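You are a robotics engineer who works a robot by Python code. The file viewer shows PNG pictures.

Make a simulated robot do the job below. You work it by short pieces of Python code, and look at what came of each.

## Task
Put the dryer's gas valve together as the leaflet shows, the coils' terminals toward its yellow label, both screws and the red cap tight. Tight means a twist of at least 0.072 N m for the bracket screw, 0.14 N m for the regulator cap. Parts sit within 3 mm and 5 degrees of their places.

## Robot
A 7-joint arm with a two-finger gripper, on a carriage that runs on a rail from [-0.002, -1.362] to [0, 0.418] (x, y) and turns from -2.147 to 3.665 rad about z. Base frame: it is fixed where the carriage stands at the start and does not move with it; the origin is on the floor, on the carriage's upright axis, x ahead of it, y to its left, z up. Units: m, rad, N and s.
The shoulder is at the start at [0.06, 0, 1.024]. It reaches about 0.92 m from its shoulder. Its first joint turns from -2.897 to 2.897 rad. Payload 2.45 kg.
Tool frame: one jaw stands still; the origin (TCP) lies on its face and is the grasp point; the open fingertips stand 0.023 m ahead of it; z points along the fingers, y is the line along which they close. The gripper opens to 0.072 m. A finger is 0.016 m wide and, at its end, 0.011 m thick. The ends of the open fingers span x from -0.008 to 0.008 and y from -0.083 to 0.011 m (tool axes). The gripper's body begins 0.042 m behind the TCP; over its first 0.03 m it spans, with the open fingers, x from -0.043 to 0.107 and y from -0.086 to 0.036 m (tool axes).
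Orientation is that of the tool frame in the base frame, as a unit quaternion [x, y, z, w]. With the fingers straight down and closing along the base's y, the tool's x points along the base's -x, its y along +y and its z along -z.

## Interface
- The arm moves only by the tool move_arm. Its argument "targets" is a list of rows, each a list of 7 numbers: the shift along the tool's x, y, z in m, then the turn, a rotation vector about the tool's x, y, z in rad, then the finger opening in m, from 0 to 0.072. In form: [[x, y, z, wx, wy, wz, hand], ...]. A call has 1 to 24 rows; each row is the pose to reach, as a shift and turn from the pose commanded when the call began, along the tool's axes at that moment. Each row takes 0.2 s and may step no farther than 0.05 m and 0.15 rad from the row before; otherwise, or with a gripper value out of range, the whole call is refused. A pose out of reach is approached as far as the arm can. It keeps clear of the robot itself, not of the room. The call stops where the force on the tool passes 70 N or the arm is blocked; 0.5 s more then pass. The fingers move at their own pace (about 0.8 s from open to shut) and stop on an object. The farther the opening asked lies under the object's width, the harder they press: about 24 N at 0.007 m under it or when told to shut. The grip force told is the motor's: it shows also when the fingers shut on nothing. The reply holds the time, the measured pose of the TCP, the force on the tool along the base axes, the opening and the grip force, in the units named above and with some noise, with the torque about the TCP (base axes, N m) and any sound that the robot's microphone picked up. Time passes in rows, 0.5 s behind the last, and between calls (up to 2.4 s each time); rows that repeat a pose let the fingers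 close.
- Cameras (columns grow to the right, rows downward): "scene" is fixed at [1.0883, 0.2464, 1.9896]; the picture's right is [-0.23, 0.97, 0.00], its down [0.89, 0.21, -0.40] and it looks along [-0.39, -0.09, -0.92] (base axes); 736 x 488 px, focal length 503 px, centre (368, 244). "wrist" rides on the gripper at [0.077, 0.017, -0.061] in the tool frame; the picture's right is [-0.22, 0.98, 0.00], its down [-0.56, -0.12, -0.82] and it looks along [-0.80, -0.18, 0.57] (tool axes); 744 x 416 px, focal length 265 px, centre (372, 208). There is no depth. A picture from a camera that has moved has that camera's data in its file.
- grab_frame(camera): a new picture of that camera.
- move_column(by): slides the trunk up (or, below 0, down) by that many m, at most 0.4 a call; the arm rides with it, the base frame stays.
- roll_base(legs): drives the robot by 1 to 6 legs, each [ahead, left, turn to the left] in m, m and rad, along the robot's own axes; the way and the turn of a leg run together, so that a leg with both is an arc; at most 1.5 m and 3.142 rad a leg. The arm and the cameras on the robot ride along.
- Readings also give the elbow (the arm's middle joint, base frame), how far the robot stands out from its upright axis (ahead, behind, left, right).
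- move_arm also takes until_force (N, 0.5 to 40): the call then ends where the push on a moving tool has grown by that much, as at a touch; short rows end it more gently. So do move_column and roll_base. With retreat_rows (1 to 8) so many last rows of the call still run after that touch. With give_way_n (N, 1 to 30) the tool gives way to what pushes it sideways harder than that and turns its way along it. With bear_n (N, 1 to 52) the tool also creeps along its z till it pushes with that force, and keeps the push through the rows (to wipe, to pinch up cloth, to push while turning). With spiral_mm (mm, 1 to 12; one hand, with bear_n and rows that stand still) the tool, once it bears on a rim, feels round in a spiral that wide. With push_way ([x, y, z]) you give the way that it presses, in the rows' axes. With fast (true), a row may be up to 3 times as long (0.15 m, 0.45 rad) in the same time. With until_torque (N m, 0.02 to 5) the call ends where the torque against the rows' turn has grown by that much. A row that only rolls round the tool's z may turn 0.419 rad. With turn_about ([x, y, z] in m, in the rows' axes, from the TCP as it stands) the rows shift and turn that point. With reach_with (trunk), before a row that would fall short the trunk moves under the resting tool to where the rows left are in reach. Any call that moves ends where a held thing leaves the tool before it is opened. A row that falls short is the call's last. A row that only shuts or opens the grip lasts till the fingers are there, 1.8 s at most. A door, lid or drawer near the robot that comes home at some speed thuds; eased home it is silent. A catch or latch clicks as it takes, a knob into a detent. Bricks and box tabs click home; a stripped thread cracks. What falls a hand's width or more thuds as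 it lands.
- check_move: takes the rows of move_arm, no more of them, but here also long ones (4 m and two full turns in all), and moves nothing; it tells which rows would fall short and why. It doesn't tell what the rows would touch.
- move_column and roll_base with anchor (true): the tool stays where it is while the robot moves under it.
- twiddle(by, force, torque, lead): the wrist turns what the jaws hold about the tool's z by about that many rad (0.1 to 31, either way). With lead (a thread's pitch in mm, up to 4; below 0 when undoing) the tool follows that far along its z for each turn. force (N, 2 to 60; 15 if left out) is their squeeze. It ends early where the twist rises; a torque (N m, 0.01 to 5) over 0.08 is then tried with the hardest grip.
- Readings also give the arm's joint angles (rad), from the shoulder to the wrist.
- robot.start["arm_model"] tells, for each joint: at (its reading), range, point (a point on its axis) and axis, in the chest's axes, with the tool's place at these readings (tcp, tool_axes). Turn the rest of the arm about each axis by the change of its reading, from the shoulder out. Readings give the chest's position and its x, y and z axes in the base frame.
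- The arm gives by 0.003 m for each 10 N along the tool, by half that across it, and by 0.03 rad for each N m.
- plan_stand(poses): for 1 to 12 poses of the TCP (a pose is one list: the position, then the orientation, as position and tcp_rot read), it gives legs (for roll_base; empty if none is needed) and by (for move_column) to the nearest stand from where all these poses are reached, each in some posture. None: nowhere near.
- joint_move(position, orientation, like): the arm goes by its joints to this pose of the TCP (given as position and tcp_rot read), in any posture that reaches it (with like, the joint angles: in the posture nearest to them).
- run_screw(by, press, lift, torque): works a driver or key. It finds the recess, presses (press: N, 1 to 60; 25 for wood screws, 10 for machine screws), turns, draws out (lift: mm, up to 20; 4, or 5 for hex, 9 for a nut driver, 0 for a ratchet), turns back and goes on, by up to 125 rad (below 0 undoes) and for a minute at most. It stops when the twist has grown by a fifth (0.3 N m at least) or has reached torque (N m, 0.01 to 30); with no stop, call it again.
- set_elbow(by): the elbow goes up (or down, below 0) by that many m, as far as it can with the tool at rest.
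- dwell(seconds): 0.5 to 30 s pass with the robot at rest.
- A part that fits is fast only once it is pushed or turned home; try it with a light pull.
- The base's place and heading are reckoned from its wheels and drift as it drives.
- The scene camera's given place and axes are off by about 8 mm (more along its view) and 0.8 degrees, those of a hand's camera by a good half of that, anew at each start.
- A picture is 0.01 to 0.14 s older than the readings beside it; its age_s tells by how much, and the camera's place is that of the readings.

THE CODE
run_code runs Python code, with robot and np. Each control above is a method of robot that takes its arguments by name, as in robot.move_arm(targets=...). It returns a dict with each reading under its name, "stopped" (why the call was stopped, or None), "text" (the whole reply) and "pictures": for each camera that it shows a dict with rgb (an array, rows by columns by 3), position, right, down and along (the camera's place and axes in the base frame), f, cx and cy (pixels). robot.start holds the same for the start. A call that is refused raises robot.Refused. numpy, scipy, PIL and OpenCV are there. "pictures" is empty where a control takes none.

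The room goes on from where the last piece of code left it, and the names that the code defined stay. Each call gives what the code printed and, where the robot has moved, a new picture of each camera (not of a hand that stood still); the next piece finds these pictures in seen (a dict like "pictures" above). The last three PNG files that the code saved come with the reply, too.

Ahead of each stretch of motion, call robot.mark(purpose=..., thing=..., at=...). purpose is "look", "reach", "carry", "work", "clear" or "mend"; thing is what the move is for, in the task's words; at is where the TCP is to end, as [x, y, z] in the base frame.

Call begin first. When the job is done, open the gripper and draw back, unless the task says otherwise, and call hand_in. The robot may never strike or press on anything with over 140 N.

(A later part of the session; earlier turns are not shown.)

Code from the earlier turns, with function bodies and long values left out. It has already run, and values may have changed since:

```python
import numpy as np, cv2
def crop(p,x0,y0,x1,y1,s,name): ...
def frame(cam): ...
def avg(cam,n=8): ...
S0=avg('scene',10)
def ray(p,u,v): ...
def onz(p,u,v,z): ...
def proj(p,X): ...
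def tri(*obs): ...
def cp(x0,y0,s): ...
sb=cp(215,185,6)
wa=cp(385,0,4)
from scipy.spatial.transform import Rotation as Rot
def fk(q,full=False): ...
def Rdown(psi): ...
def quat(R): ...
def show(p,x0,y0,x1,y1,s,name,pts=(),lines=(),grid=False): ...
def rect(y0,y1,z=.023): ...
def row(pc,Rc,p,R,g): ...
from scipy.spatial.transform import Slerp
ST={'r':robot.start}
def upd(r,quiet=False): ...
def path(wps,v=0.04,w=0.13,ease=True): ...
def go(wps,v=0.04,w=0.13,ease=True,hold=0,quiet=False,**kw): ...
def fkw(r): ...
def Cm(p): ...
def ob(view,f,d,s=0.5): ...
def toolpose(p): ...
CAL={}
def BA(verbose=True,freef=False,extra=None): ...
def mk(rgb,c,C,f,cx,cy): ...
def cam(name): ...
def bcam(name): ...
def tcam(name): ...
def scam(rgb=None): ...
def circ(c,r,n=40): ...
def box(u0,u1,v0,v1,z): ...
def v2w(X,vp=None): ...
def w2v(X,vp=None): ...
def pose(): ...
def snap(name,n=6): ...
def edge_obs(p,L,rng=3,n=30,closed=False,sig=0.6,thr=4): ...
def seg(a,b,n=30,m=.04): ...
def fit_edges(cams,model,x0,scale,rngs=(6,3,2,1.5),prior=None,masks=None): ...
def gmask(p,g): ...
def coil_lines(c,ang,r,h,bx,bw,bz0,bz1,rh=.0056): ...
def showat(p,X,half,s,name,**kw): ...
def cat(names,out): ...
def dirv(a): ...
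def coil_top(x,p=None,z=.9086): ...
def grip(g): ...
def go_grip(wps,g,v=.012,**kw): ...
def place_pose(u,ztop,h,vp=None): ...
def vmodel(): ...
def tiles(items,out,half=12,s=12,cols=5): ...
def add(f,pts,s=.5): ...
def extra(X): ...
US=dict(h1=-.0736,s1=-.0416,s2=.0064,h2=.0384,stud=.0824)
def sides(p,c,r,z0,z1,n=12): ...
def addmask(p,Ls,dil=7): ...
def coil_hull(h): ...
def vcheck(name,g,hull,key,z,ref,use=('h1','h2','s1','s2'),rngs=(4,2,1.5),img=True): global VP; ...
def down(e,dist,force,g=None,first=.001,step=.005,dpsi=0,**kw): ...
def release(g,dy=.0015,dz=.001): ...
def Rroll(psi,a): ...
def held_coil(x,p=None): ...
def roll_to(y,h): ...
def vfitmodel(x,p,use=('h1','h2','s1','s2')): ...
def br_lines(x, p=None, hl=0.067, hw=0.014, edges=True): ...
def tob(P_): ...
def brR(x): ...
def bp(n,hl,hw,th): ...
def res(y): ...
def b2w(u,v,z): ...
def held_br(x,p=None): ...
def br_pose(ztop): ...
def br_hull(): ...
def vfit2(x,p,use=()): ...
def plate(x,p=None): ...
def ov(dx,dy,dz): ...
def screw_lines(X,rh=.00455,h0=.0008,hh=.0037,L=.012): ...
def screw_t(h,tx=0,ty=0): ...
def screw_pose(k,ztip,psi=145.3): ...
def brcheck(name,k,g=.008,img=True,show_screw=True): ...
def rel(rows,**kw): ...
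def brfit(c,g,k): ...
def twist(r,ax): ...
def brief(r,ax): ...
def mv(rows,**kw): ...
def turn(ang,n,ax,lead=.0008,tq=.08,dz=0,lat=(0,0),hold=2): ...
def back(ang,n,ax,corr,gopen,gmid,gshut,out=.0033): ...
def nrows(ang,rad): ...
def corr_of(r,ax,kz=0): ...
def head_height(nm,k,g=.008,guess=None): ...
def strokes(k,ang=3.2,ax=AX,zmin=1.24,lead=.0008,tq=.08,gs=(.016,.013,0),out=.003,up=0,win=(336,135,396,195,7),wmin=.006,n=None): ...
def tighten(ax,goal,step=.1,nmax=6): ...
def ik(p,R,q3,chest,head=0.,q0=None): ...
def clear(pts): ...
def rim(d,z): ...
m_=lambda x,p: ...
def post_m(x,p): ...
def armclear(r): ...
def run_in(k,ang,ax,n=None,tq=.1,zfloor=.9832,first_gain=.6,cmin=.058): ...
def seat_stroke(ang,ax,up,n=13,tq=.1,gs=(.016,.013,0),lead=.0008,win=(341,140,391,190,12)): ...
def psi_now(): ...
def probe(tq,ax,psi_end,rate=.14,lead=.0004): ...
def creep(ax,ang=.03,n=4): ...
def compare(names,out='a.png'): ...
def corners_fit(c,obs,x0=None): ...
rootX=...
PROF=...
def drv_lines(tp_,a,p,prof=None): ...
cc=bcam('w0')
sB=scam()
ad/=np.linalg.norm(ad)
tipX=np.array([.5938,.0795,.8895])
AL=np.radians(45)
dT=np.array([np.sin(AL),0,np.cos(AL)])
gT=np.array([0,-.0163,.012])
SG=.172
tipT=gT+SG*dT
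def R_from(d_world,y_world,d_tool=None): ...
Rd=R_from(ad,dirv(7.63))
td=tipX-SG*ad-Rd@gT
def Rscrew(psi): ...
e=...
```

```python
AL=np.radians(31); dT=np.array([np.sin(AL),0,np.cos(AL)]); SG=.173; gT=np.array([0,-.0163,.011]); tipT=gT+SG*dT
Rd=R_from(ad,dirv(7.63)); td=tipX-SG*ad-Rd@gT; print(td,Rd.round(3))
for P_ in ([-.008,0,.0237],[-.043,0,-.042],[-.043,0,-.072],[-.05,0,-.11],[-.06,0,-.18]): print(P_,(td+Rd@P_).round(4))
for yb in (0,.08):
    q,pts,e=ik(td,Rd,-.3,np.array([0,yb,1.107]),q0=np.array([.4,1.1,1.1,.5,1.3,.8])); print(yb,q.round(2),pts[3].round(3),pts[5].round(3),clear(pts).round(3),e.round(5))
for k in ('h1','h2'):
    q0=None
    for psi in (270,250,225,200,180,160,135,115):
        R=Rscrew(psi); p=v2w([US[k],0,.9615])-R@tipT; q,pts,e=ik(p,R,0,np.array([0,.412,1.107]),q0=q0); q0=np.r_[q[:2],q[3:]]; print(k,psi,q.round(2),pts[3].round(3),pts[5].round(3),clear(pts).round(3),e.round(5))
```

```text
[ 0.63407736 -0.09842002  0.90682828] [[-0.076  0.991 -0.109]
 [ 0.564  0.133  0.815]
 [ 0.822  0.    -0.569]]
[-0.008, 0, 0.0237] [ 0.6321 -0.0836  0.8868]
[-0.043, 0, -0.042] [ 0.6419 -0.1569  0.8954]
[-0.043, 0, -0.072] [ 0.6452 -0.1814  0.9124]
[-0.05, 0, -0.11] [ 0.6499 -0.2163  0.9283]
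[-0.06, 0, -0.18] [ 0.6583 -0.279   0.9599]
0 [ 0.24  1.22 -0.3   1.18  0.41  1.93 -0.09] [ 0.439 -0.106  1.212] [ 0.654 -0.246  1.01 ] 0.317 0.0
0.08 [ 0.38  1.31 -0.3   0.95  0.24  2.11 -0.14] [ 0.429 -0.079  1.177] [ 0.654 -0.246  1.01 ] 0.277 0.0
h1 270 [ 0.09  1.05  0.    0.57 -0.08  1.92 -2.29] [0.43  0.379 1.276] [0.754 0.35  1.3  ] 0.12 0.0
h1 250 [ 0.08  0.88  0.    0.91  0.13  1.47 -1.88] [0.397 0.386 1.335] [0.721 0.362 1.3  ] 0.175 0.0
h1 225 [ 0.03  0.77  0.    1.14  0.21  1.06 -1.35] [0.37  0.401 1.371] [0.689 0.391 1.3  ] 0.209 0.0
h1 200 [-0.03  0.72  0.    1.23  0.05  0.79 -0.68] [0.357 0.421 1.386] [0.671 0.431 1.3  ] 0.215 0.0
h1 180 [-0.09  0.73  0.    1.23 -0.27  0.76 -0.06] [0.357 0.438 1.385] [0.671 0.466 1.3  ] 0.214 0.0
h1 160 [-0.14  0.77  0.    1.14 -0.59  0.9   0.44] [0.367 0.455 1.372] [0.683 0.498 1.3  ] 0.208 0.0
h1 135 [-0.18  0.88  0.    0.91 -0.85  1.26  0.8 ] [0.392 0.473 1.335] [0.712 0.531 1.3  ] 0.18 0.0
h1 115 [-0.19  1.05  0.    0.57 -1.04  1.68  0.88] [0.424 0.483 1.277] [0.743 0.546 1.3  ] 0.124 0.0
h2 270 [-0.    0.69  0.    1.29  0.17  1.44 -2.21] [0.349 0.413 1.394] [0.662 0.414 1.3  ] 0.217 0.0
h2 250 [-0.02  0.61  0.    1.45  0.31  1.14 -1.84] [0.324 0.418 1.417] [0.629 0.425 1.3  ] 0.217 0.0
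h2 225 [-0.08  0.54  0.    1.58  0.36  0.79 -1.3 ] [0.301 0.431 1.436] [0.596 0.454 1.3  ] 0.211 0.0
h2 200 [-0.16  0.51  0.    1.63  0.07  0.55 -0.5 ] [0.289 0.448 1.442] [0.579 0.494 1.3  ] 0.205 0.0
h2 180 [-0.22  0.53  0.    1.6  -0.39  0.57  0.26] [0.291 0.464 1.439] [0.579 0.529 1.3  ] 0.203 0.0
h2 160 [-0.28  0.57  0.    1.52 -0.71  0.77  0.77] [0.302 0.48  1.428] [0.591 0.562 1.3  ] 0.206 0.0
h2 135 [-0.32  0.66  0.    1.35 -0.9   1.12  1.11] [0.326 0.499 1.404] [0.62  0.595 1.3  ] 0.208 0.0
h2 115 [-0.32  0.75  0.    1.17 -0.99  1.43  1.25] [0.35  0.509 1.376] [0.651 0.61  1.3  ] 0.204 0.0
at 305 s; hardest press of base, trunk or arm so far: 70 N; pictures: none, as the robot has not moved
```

```python
robot.mark(purpose='clear',thing='second bracket screw',at=[0.773,0.456,0.997])
mv([[0,0,0,0,0,0,.018],[0,.003,-.001,0,0,0,.018],[0,.003,-.013,0,0,0,.018]])
robot.mark(purpose='reach',thing='screwdriver',at=td.round(4).tolist())
go([([.745,.44,1.025],Rdown(138),.03),([.67,.37,1.05],Rdown(112),.048)],v=.035)
sC=scam(); c=snap('d0')
roll_to(0.0,0.0)
go([(td+[0,0,.10],Rd,.048)],w=.14)
c=gmask(snap('d1'),.048)
PROF=np.array([[0,.0005],[.005,.0028],[.1025,.003],[.1025,.008],[.106,.012],[.112,.0131],[.122,.012],[.13,.0127],[.145,.0147],[.16,.0162],[.185,.0165],[.195,.0155],[.202,.010],[.205,.001]])
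show(c,200,0,500,300,4,'a.png',lines=drv_lines(tipX,ad,c))
```

```text
p=[0.6709 0.373  1.0518] psi=111.9 z=[-0.001  0.006 -1.   ] | t: 307.8 | force: [-0.3, 0.5, 0.2] | moment: [0.0, 0.06, 0.02] | grip_width: 0.048 | grip_force: 0.0 | joint angles: [-0.087, 0.813, -0.354, 1.321, -0.047, 1.248, 0.564] | elbow: [0.3771, 0.4404, 1.3601] | joints allow a turn about the tool's z of: [3.84, -4.189] | trunk travel left (down, up): [-0.59, 0.0] | robot x, y, heading: [-0.0006, 0.4175, 0.035] | hardest press of base, trunk or arm so far: 70 N | stops so far: 1
p=[ 0.6696 -0.0735  1.0506] psi=110.2 z=[-0.004  0.005 -1.   ] | t: 310.7 | force: [0.9, -1.1, -0.3] | moment: [-0.02, 0.02, 0.02] | grip_width: 0.048 | grip_force: 0.1 | joint angles: [-0.087, 0.813, -0.354, 1.321, -0.049, 1.25, 0.562] | elbow: [0.381, 0.0067, 1.357] | trunk travel left (down, up): [-0.59, 0.0] | robot x, y, heading: [0.003, -0.0084, 0.002] | hardest press of base, trunk or arm so far: 70 N | stops so far: 1
p=[ 0.634  -0.0972  1.0086] psi=97.7 z=[-0.11   0.814 -0.57 ] | t: 312.9 | force: [-0.3, 0.3, 1.0] | moment: [0.01, 0.0, -0.02] | grip_width: 0.048 | grip_force: 0.0 | joint angles: [0.389, 1.014, 0.016, 1.25, 0.215, 1.826, 0.168] | elbow: [0.3966, -0.1468, 1.2894] | joints allow a turn about the tool's z of: [3.665, -4.014] | trunk travel left (down, up): [-0.59, 0.0] | robot x, y, heading: [0.003, -0.0089, 0.002] | hardest press of base, trunk or arm so far: 70 N | stops so far: 1
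at 313 s; hardest press of base, trunk or arm so far: 70 N; pictures: scene, wrist, a.png
```

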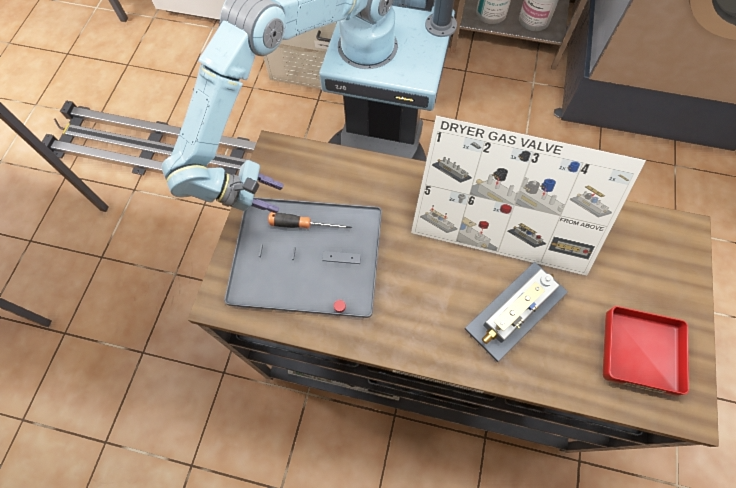

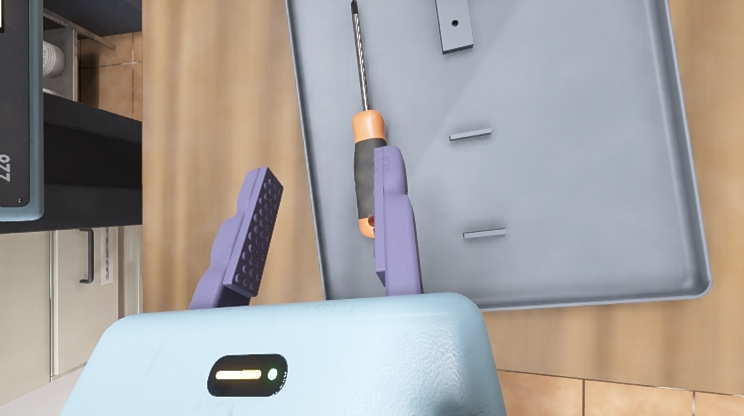

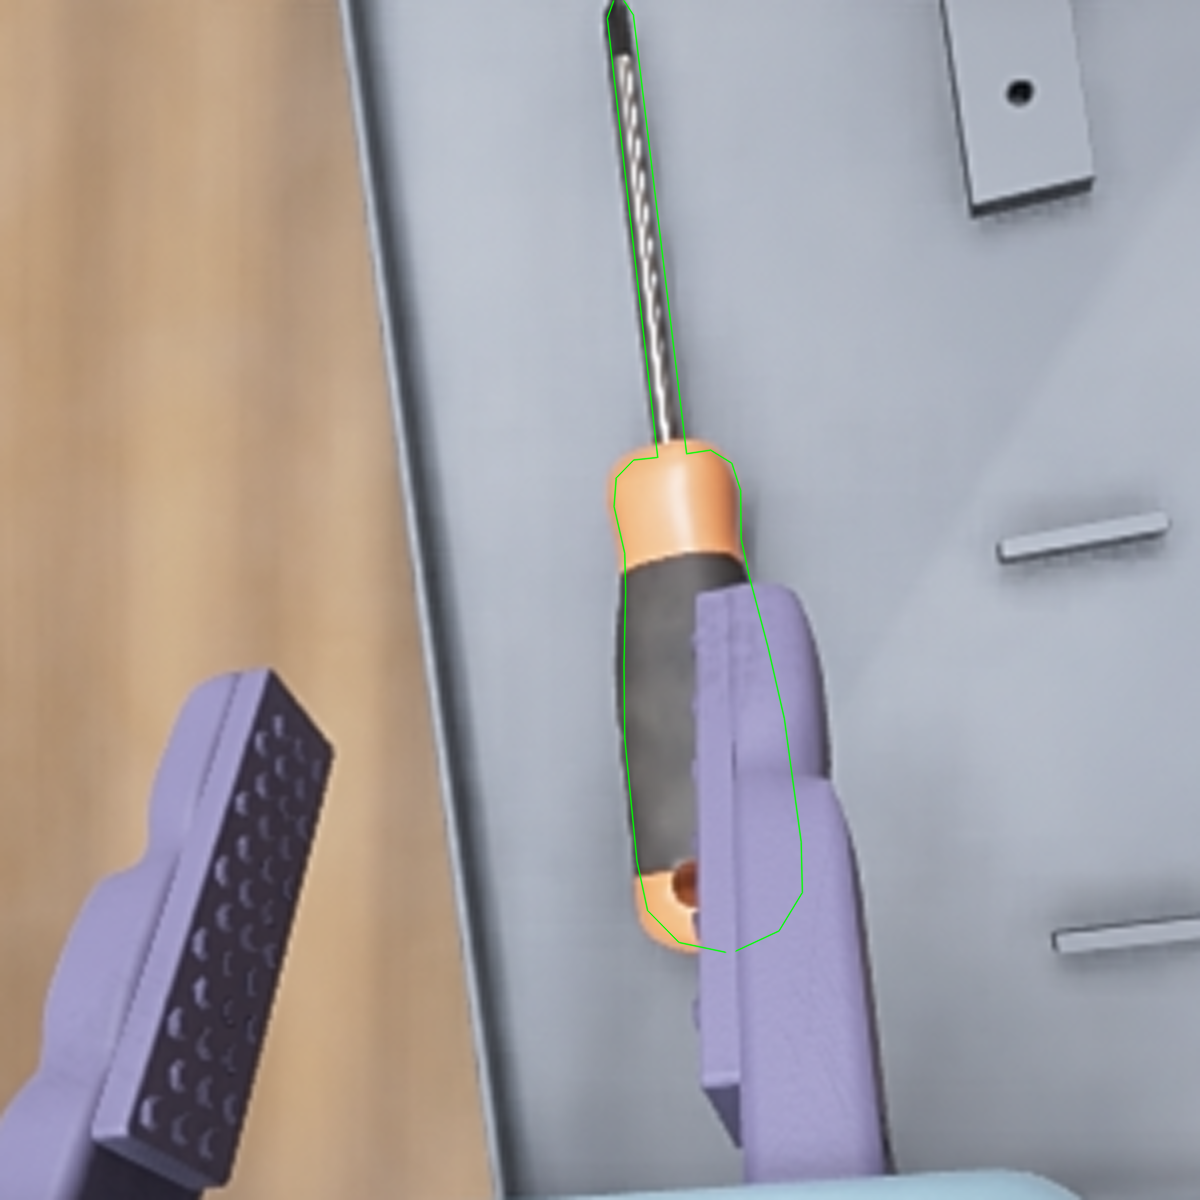

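```python
print(ST['r']['text'])
print('td',td,'\nRd',Rd.round(3),'\ndT',dT,'gT',gT,'tipT',tipT,'AL',AL,'SG',SG,'\nPROF',PROF.round(4).tolist())
c=snap('d2'); s=scam()
show(c,0,0,744,416,2,'a.png',lines=drv_lines(tipX,ad,c))
show(s,0,0,736,488,2,'b.png',lines=drv_lines(tipX,ad,s))
```

```text
t: 312.9
position: [0.634, -0.0972, 1.0086]
tcp_rot: [0.583, 0.667, 0.305, -0.349]
force: [-0.3, 0.3, 1.0]
moment: [0.01, 0.0, -0.02]
grip_width: 0.048
grip_force: 0.0
joint angles: [0.389, 1.014, 0.016, 1.25, 0.215, 1.826, 0.168]
elbow: [0.3966, -0.1468, 1.2894]
joints allow a turn about the tool's z of: [3.665, -4.014]
trunk travel left (down, up): [-0.59, 0.0]
robot x, y, heading: [0.003, -0.0089, 0.002]
stands out: [0.713, 0.228, 0.636, 1.564]
chest position: [0.0001, -0.0077, 1.1076]
chest axes: [[1.0, 0.0003, 0.0001], [-0.0003, 1.0, -0.0002], [-0.0001, 0.0002, 1.0]]
hardest press of base, trunk or arm so far: 70 N
stops so far: 1
td [ 0.63407736 -0.09842002  0.90682828] 
Rd [[-0.076  0.991 -0.109]
 [ 0.564  0.133  0.815]
 [ 0.822  0.    -0.569]] 
dT [0.51503807 0.         0.8571673 ] gT [ 0.     -0.0163  0.011 ] tipT [ 0.08910159 -0.0163      0.15928994] AL 0.5410520681182421 SG 0.173 
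PROF [[0.0, 0.0005], [0.005, 0.0028], [0.1025, 0.003], [0.1025, 0.008], [0.106, 0.012], [0.112, 0.0131], [0.122, 0.012], [0.13, 0.0127], [0.145, 0.0147], [0.16, 0.0162], [0.185, 0.0165], [0.195, 0.0155], [0.202, 0.01], [0.205, 0.001]]
at 313 s; hardest press of base, trunk or arm so far: 70 N; pictures: a.png, b.png
```

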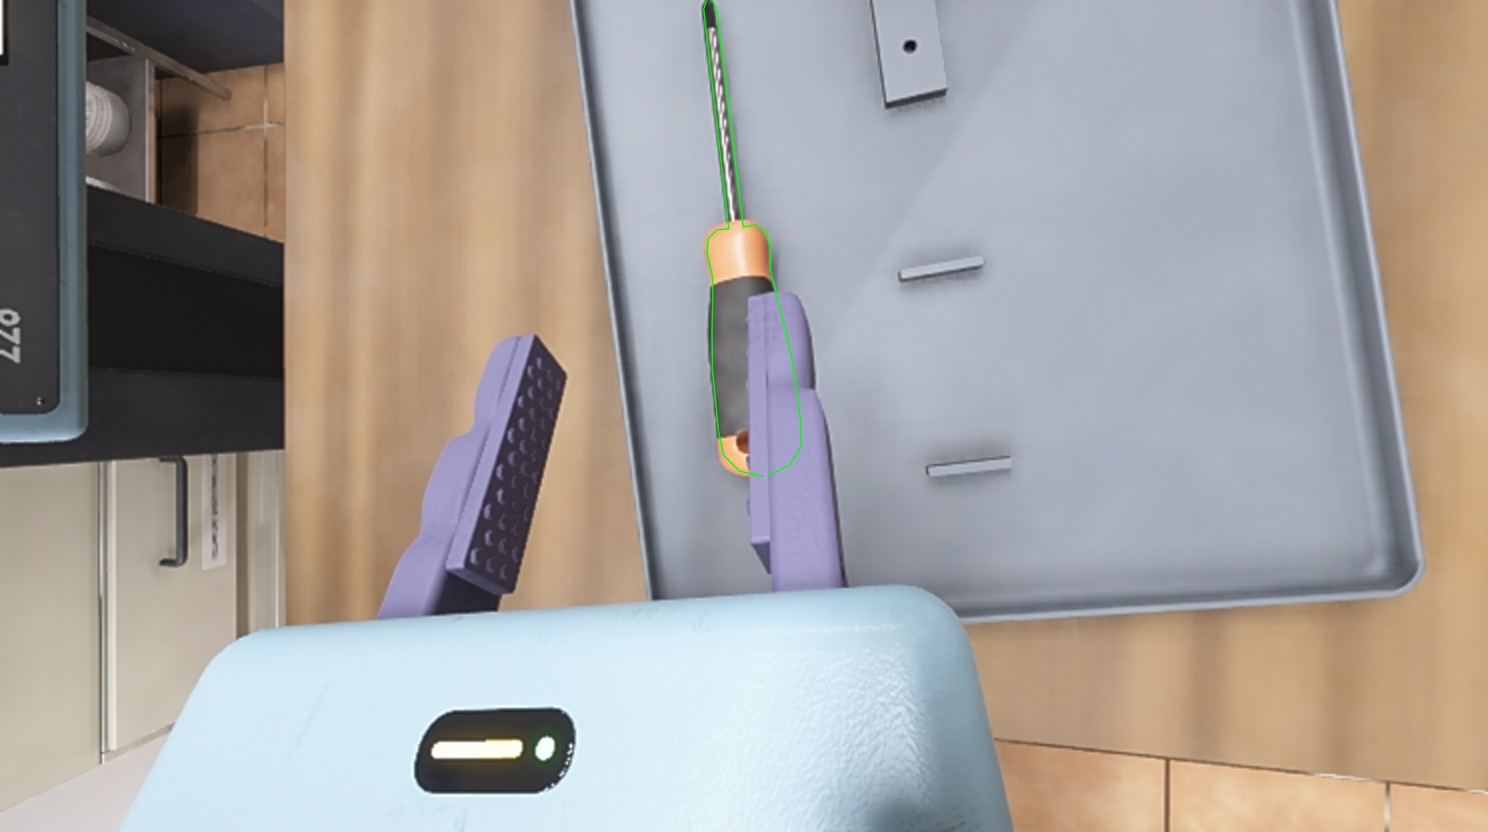

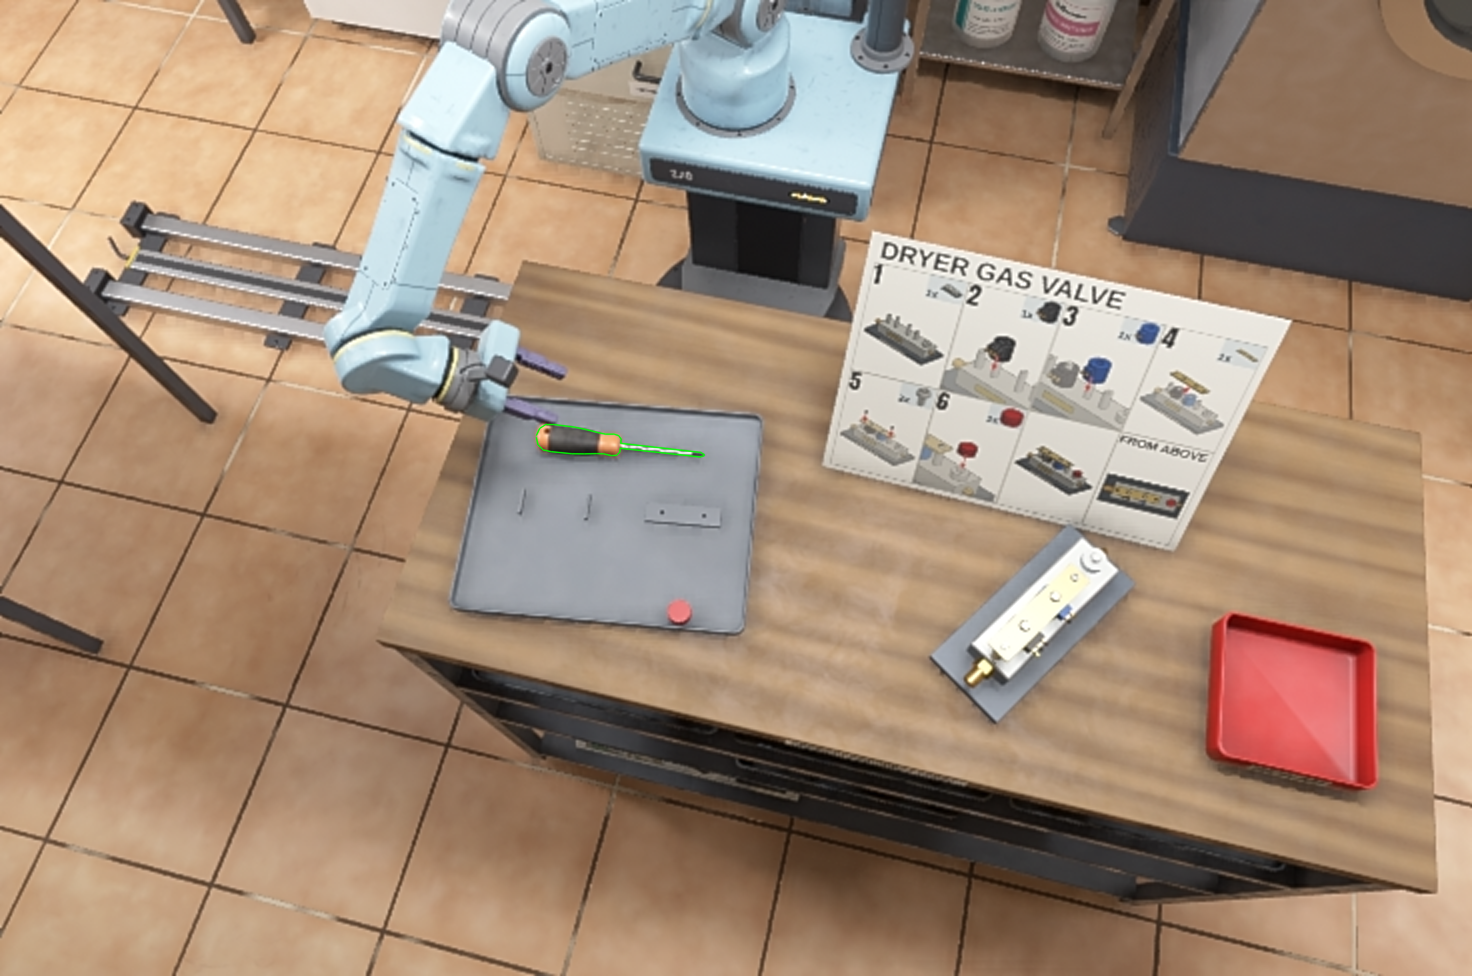

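```python
robot.mark(purpose='reach',thing='screwdriver',at=[float(a) for a in td])
yv=Rd[:,1]
go([(td+.004*yv+[0,0,.018],Rd,.048)],v=.022)
r=go([(td+.004*yv+[0,0,.0005],Rd,.048)],v=.005,ease=False,until_force=6)
c=snap('d3'); s=scam()
show(c,0,0,744,416,2,'a.png',lines=drv_lines(tipX,ad,c))
show(s,150,130,400,300,5,'b.png',lines=drv_lines(tipX,ad,s))
print(pose()[0]-td, np.degrees(Rot.from_matrix(Rd.T@pose()[1]).as_rotvec()))
```

```text
p=[ 0.6373 -0.0968  0.9251] psi=97.7 z=[-0.111  0.818 -0.564] | t: 314.3 | force: [0.1, -0.4, 0.2] | moment: [-0.03, 0.0, -0.01] | grip_width: 0.048 | grip_force: 0.1 | joint angles: [0.387, 1.168, 0.017, 1.196, 0.26, 1.742, 0.134] | elbow: [0.4213, -0.1554, 1.2284] | joints allow a turn about the tool's z of: [3.84, -4.014] | trunk travel left (down, up): [-0.59, 0.0] | robot x, y, heading: [0.003, -0.0089, 0.002] | hardest press of base, trunk or arm so far: 70 N | stops so far: 1
p=[ 0.6387 -0.1005  0.9075] psi=97.9 z=[-0.114  0.812 -0.573] | t: 315.4 | force: [0.0, -0.3, 0.3] | moment: [0.02, 0.02, -0.01] | grip_width: 0.048 | grip_force: 0.1 | joint angles: [0.387, 1.204, 0.014, 1.168, 0.265, 1.724, 0.133] | elbow: [0.4242, -0.1552, 1.2153] | joints allow a turn about the tool's z of: [3.84, -4.014] | trunk travel left (down, up): [-0.59, 0.0] | robot x, y, heading: [0.003, -0.0089, 0.002] | hardest press of base, trunk or arm so far: 70 N | stops so far: 1
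[ 0.00544363 -0.00125909  0.00037379] [ 0.08892883 -0.18767186 -0.16115395]
at 315 s; hardest press of base, trunk or arm so far: 70 N; pictures: scene, wrist, a.png, b.png
```

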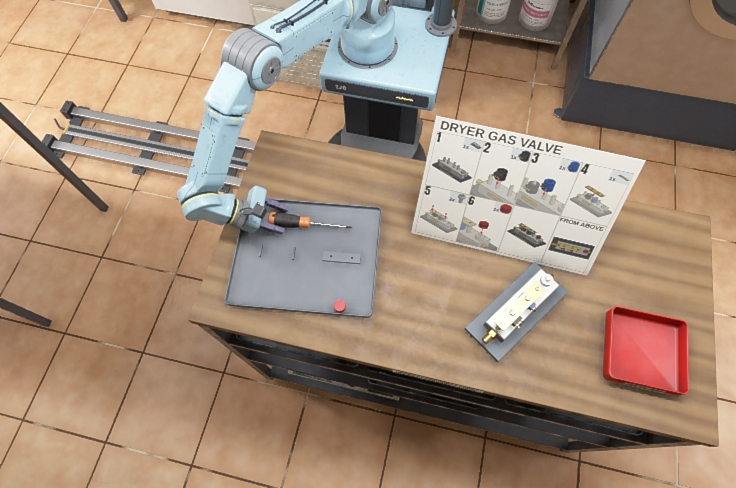

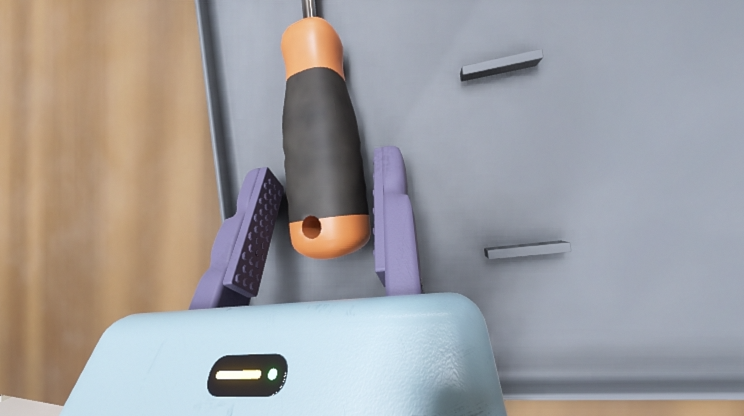

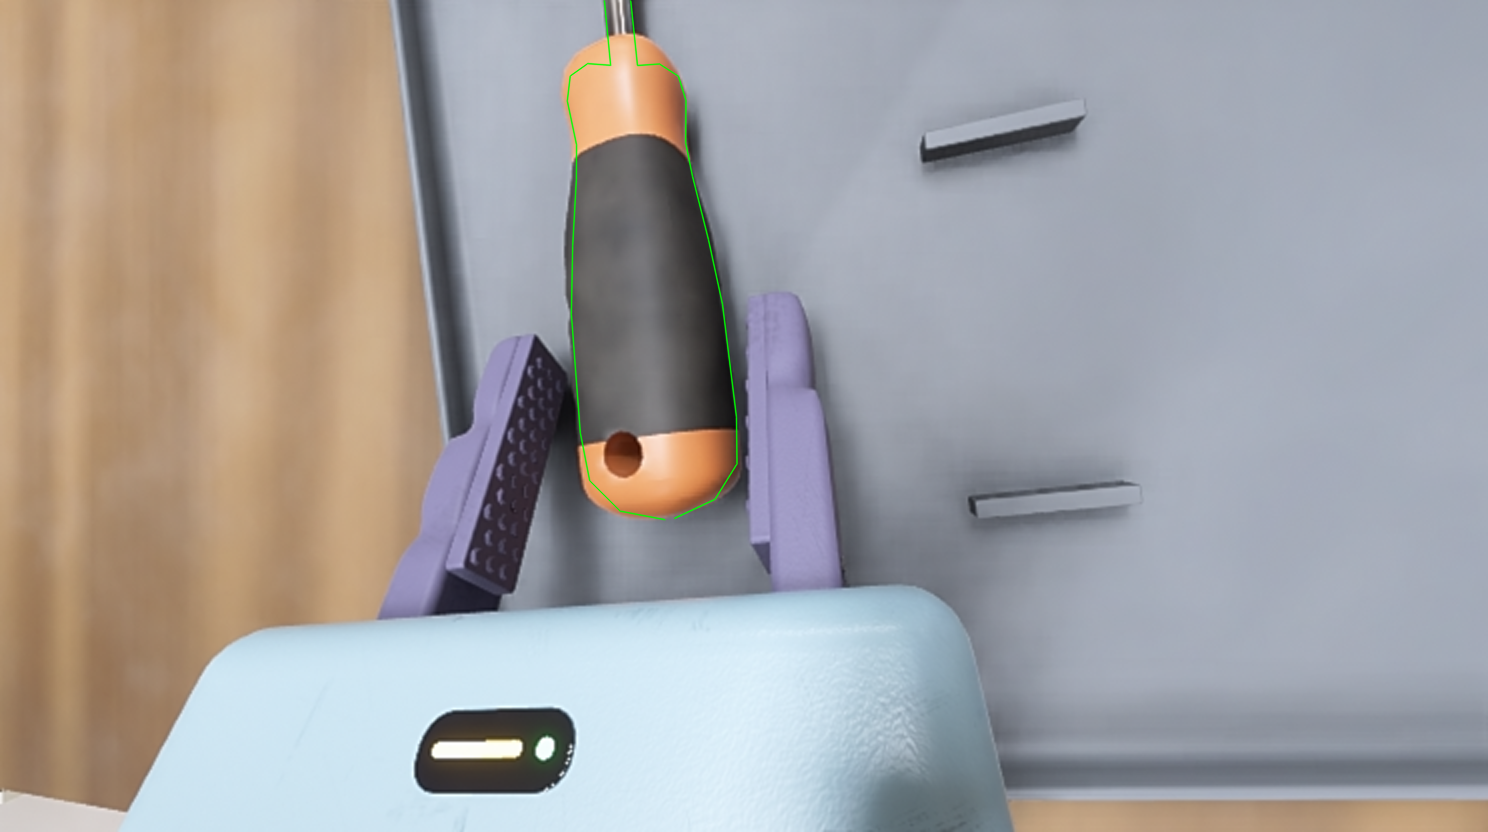

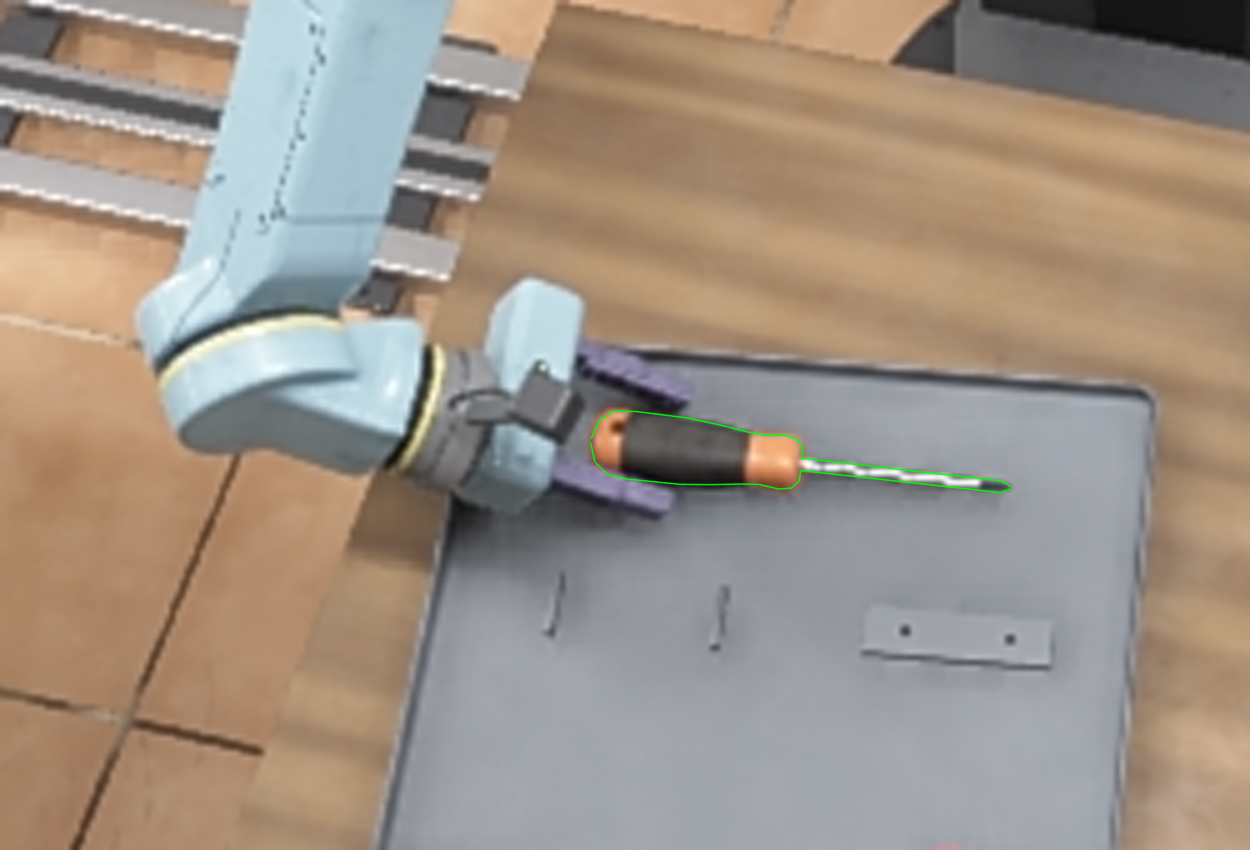

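```python
r=go_grip([(td+[0,0,.0003],Rd,.044)],0.0,v=.004)
c=snap('d4'); s=scam()
show(c,0,0,744,416,2,'a.png',lines=drv_lines(tipX,ad,c))
show(s,150,130,400,300,5,'b.png',lines=drv_lines(tipX,ad,s))
print(pose()[0]-td, np.degrees(Rot.from_matrix(Rd.T@pose()[1]).as_rotvec()))
SC={'d4':s}
```

```text
p=[ 0.6326 -0.0975  0.906 ] psi=97.4 z=[-0.105  0.813 -0.573] | t: 316.8 | force: [-0.8, 0.3, 0.3] | moment: [-0.01, 0.01, 0.04] | grip_width: 0.0329 | grip_force: 24.0 | joint angles: [0.389, 1.189, 0.012, 1.211, 0.281, 1.698, 0.126] | elbow: [0.4244, -0.1582, 1.2218] | joints allow a turn about the tool's z of: [3.84, -4.014] | trunk travel left (down, up): [-0.59, 0.0] | robot x, y, heading: [0.003, -0.0089, 0.002] | hardest press of base, trunk or arm so far: 70 N | stops so far: 1
[-0.00136653  0.00075208 -0.00026004] [-0.15146474 -0.19594693  0.08000807]
at 317 s; hardest press of base, trunk or arm so far: 70 N; pictures: scene, wrist, a.png, b.png
```

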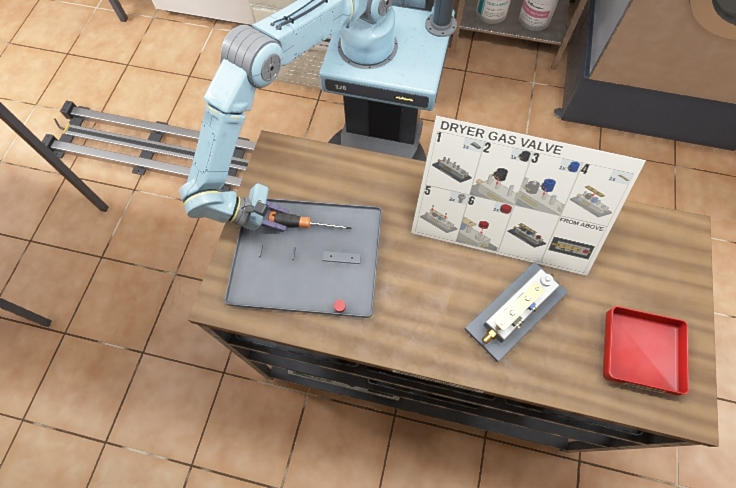

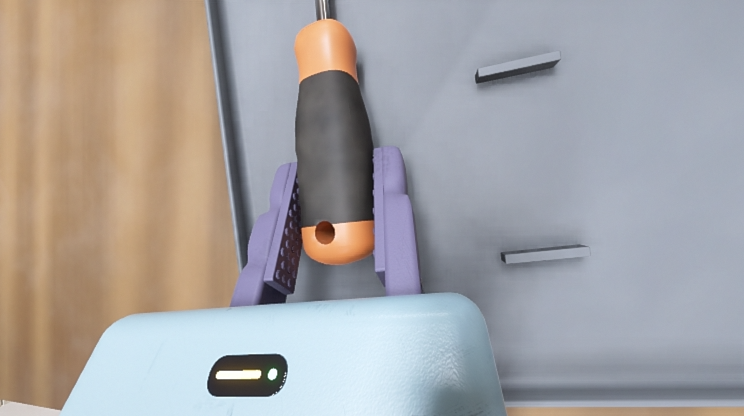

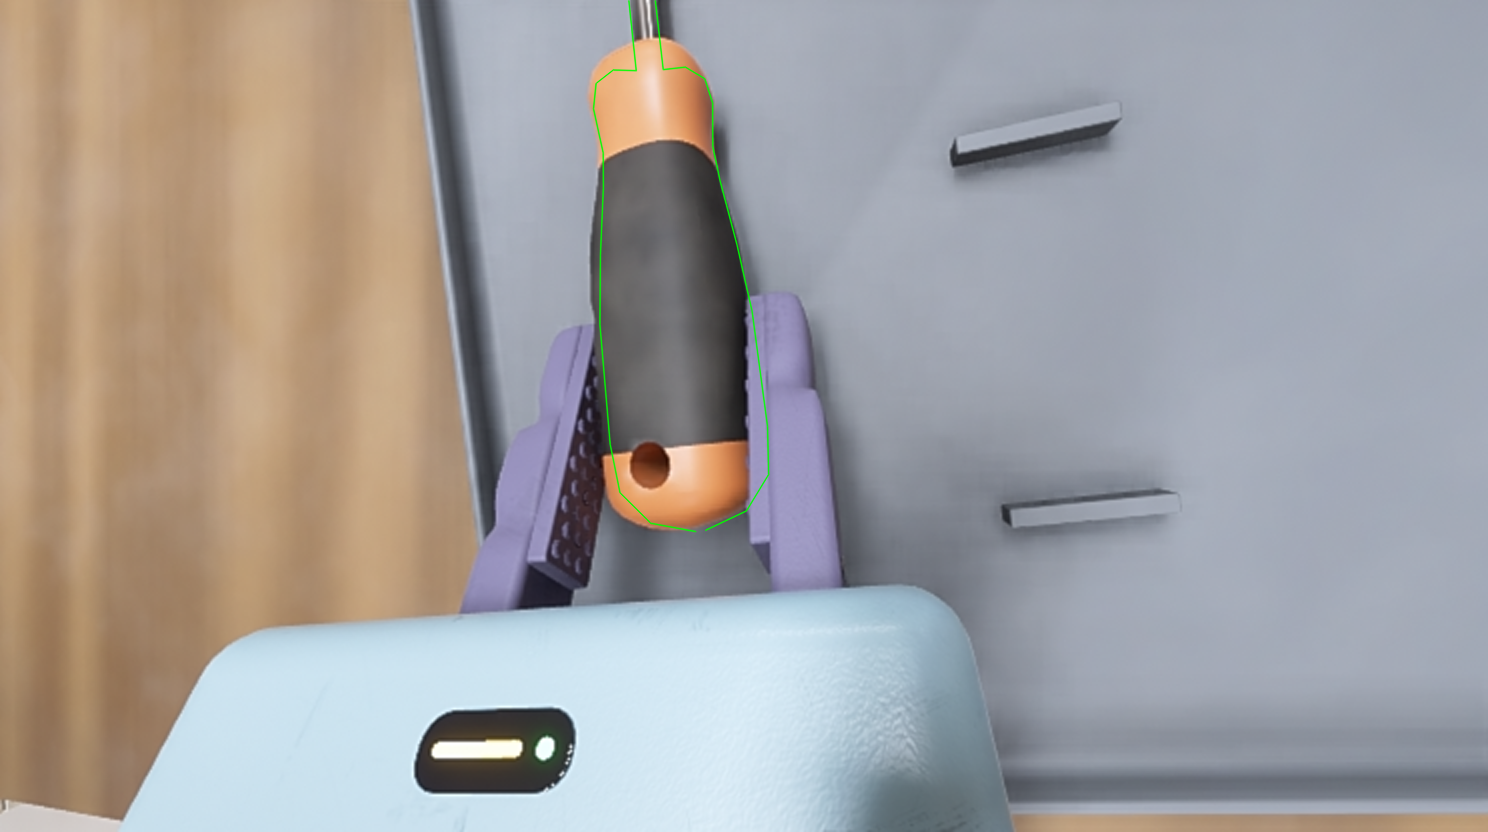

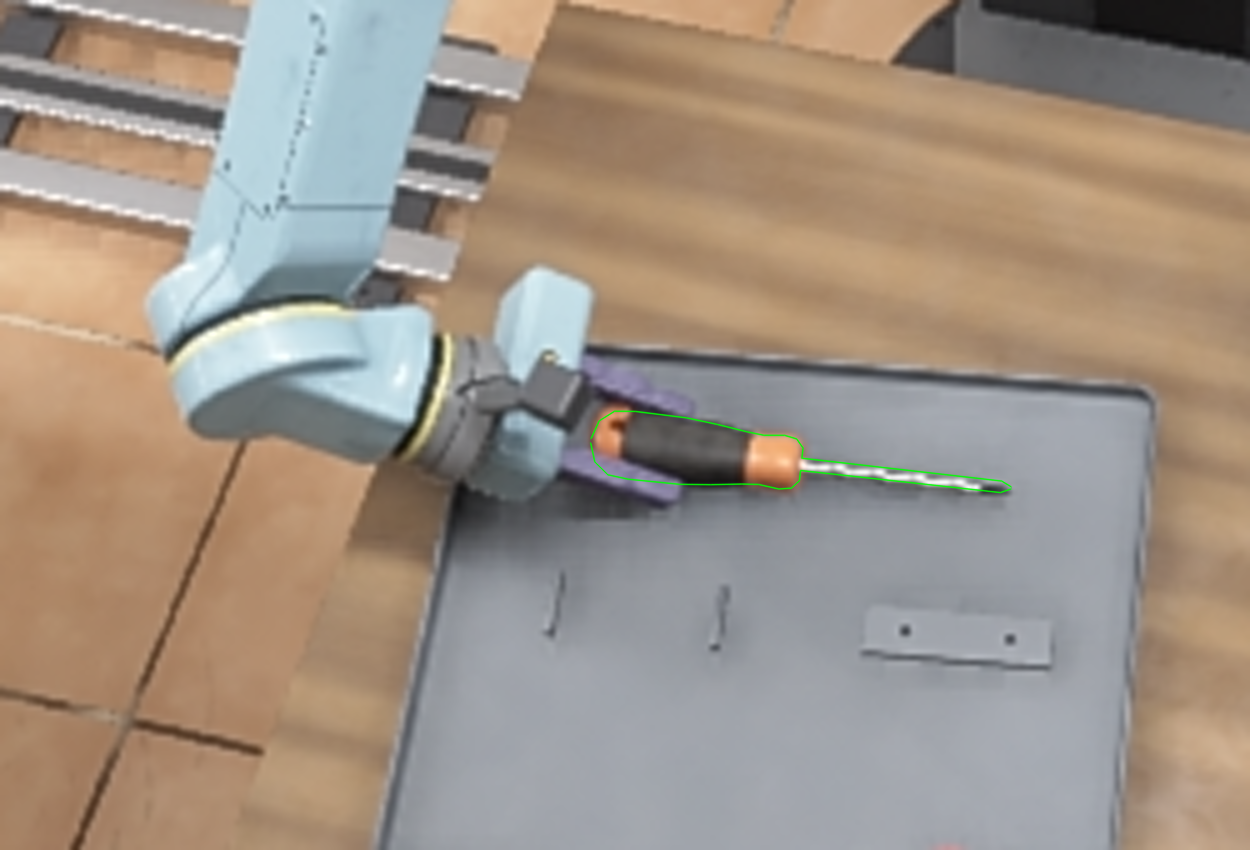

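```python
p4,R4=pose(); PD=(p4.copy(),R4.copy())
print('tip in tool',R4.T@(tipX-p4),'axis',R4.T@ad)
def drvT(x):
    a=Rot.from_euler('yx',[x[0],x[1]],degrees=True).apply([0,0,1.]); n=np.cross([0,1,0],a); n/=np.linalg.norm(n)
    g=gT+x[2]*n+np.array([0,x[3],0])+x[4]*a
    return g+SG*a,a
def rows2poses(rows):
    p,R=pose(); return [(p+R@np.array(r_[:3]),R@Rot.from_rotvec(r_[3:6]).as_matrix()) for r_ in rows]
Rs=Rscrew(245); sl=Slerp([0,1],Rot.from_matrix([R4,Rs]))
print(np.degrees(Rot.from_matrix(R4.T@Rs).magnitude()))
H1=v2w([US['h1'],0,.9635]); H2=v2w([US['h2'],0,.9635]); print(H1,H2)
for H in (H1,H2): print('TCP at screw',H-Rs@tipT)
wps=[(p4+[0,0,.04],R4,0.),(p4+[.02,0.02,.19],sl(.35).as_matrix(),0.),(np.array([.70,0.03,1.19]),Rs,0.)]
rows=path(wps,.035,.14); print(len(rows))
for p_,R_ in rows2poses(rows): print(p_.round(3),(p_+R_@tipT).round(3),(p_+R_@CAL['mt']).round(3),R_[:,2].round(2))
print(robot.check_move(targets=[[float(a) for a in r_] for r_ in rows])['text'])
```

```text
tip in tool [ 0.0893079  -0.01558799  0.15803471] axis [ 0.51796441 -0.00298487  0.85539696]
156.4232658724151
[0.77023173 0.44913272 0.9635    ] [0.67811823 0.5128438  0.9635    ]
TCP at screw [0.7530646  0.45088678 1.14592884]
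TCP at screw [0.6609511  0.51459786 1.14592884]
22
[ 0.633 -0.098  0.927] [0.593 0.08  0.909] [ 0.65  -0.098  1.03 ] [-0.11  0.81 -0.57]
[ 0.633 -0.098  0.957] [0.587 0.079 0.937] [ 0.646 -0.097  1.061] [-0.12  0.81 -0.58]
[ 0.634 -0.096  0.985] [0.573 0.074 0.956] [ 0.637 -0.094  1.089] [-0.14  0.78 -0.6 ]
[ 0.636 -0.094  1.01 ] [0.562 0.069 0.973] [ 0.629 -0.09   1.114] [-0.16  0.76 -0.63]
[ 0.64  -0.091  1.034] [0.554 0.064 0.987] [ 0.622 -0.087  1.137] [-0.17  0.74 -0.66]
[ 0.643 -0.088  1.056] [0.548 0.057 0.998] [ 0.616 -0.084  1.156] [-0.18  0.71 -0.68]
[ 0.647 -0.084  1.074] [0.544 0.05  1.005] [ 0.61  -0.082  1.172] [-0.18  0.68 -0.71]
[ 0.651 -0.08   1.09 ] [0.542 0.043 1.008] [ 0.605 -0.081  1.183] [-0.18  0.65 -0.74]
[ 0.654 -0.076  1.102] [0.542 0.035 1.008] [ 0.599 -0.08   1.19 ] [-0.17  0.62 -0.76]
[ 0.657 -0.071  1.113] [0.544 0.027 1.007] [ 0.595 -0.08   1.196] [-0.15  0.6  -0.79]
[ 0.661 -0.065  1.124] [0.549 0.02  1.006] [ 0.592 -0.08   1.201] [-0.14  0.57 -0.81]
[ 0.664 -0.059  1.134] [0.557 0.014 1.005] [ 0.59  -0.079  1.205] [-0.11  0.55 -0.83]
[ 0.668 -0.052  1.144] [0.566 0.008 1.004] [ 0.589 -0.079  1.208] [-0.09  0.52 -0.85]
[ 0.671 -0.045  1.153] [0.578 0.004 1.003] [ 0.59  -0.078  1.21 ] [-0.06  0.51 -0.86]
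[ 0.675 -0.036  1.162] [5.920e-01 1.000e-03 1.002e+00] [ 0.592 -0.077  1.211] [-0.02  0.49 -0.87]
[ 0.678 -0.028  1.169] [0.608 0.    1.002] [ 0.596 -0.076  1.212] [ 0.01  0.47 -0.88]
[ 0.682 -0.018  1.176] [6.260e-01 1.000e-03 1.002e+00] [ 0.601 -0.074  1.211] [ 0.05  0.46 -0.88]
[ 0.686 -0.008  1.181] [0.645 0.003 1.003] [ 0.608 -0.072  1.21 ] [ 0.09  0.46 -0.88]
[0.69  0.002 1.185] [0.665 0.008 1.004] [ 0.616 -0.068  1.208] [ 0.13  0.46 -0.88]
[0.694 0.013 1.188] [0.686 0.015 1.005] [ 0.626 -0.064  1.205] [ 0.16  0.46 -0.87]
[0.698 0.025 1.19 ] [0.707 0.024 1.007] [ 0.636 -0.059  1.202] [ 0.2   0.46 -0.86]
[0.7  0.03 1.19] [0.717 0.028 1.008] [ 0.641 -0.056  1.2  ] [ 0.22  0.47 -0.86]
every row is in reach
at 317 s; hardest press of base, trunk or arm so far: 70 N; pictures: scene, wrist
```

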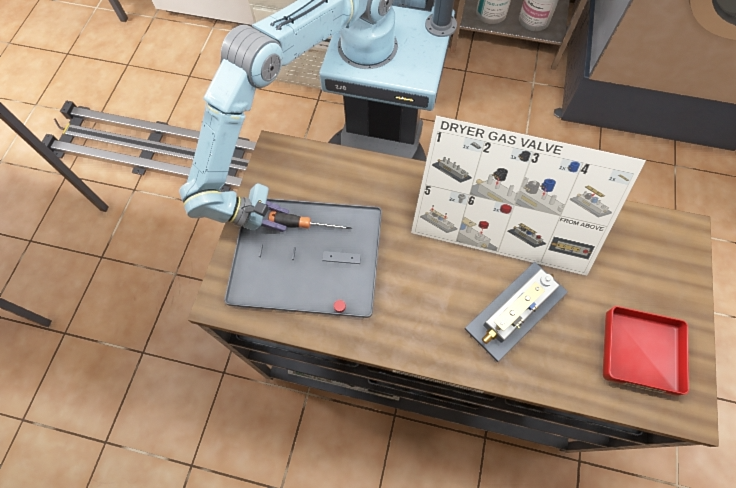

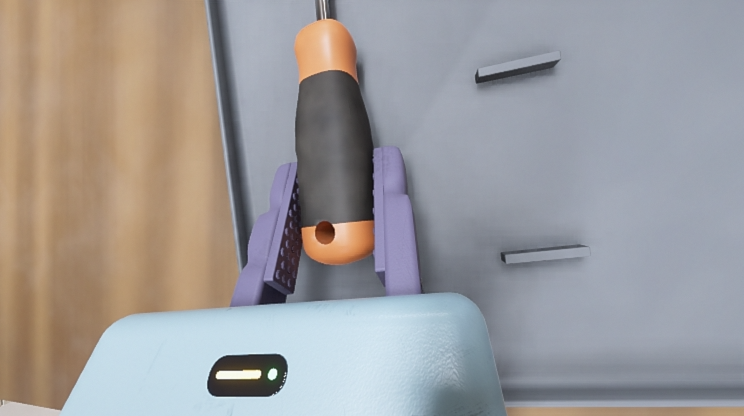

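```python
robot.mark(purpose='carry',thing='screwdriver to the first bracket screw',at=[float(a) for a in H1-Rs@tipT+[0,0,.008]])
wps=[(p4+[0,0,.04],R4,0.),(p4+[.03,0.02,.19],sl(.35).as_matrix(),0.),(np.array([.745,0.024,1.185]),Rs,0.)]
rows=path(wps,.035,.14); t_=robot.check_move(targets=[[float(a) for a in r_] for r_ in rows])['text']; print(t_)
if 'every row' in t_:
    r=go(wps,.035,.14)
    c=snap('d5'); s=scam(); SC['d5']=s
    p,R=pose()
    show(c,0,0,744,416,2,'a.png',lines=drv_lines(p+R@tipT,R@dT,c))
    showat(s,p+R@(gT+.1*dT),70,7,'b.png',lines=drv_lines(p+R@tipT,R@dT,s))
```

```text
every row is in reach
p=[0.7468 0.0208 1.1846] psi=244.5 z=[ 0.215  0.471 -0.856] | t: 321.7 | force: [0.3, 0.2, -1.0] | moment: [-0.02, -0.02, -0.01] | grip_width: 0.0329 | grip_force: 23.6 | joint angles: [0.318, 0.876, 0.585, 0.908, -0.354, 1.41, -1.517] | elbow: [0.3837, -0.0902, 1.3432] | joints allow a turn about the tool's z of: [5.061, -1.745] | trunk travel left (down, up): [-0.59, 0.0] | robot x, y, heading: [0.003, -0.0089, 0.002] | hardest press of base, trunk or arm so far: 70 N | stops so far: 1
b.png cp (228, 186, 7)
at 322 s; hardest press of base, trunk or arm so far: 70 N; pictures: scene, wrist, a.png, b.png
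```

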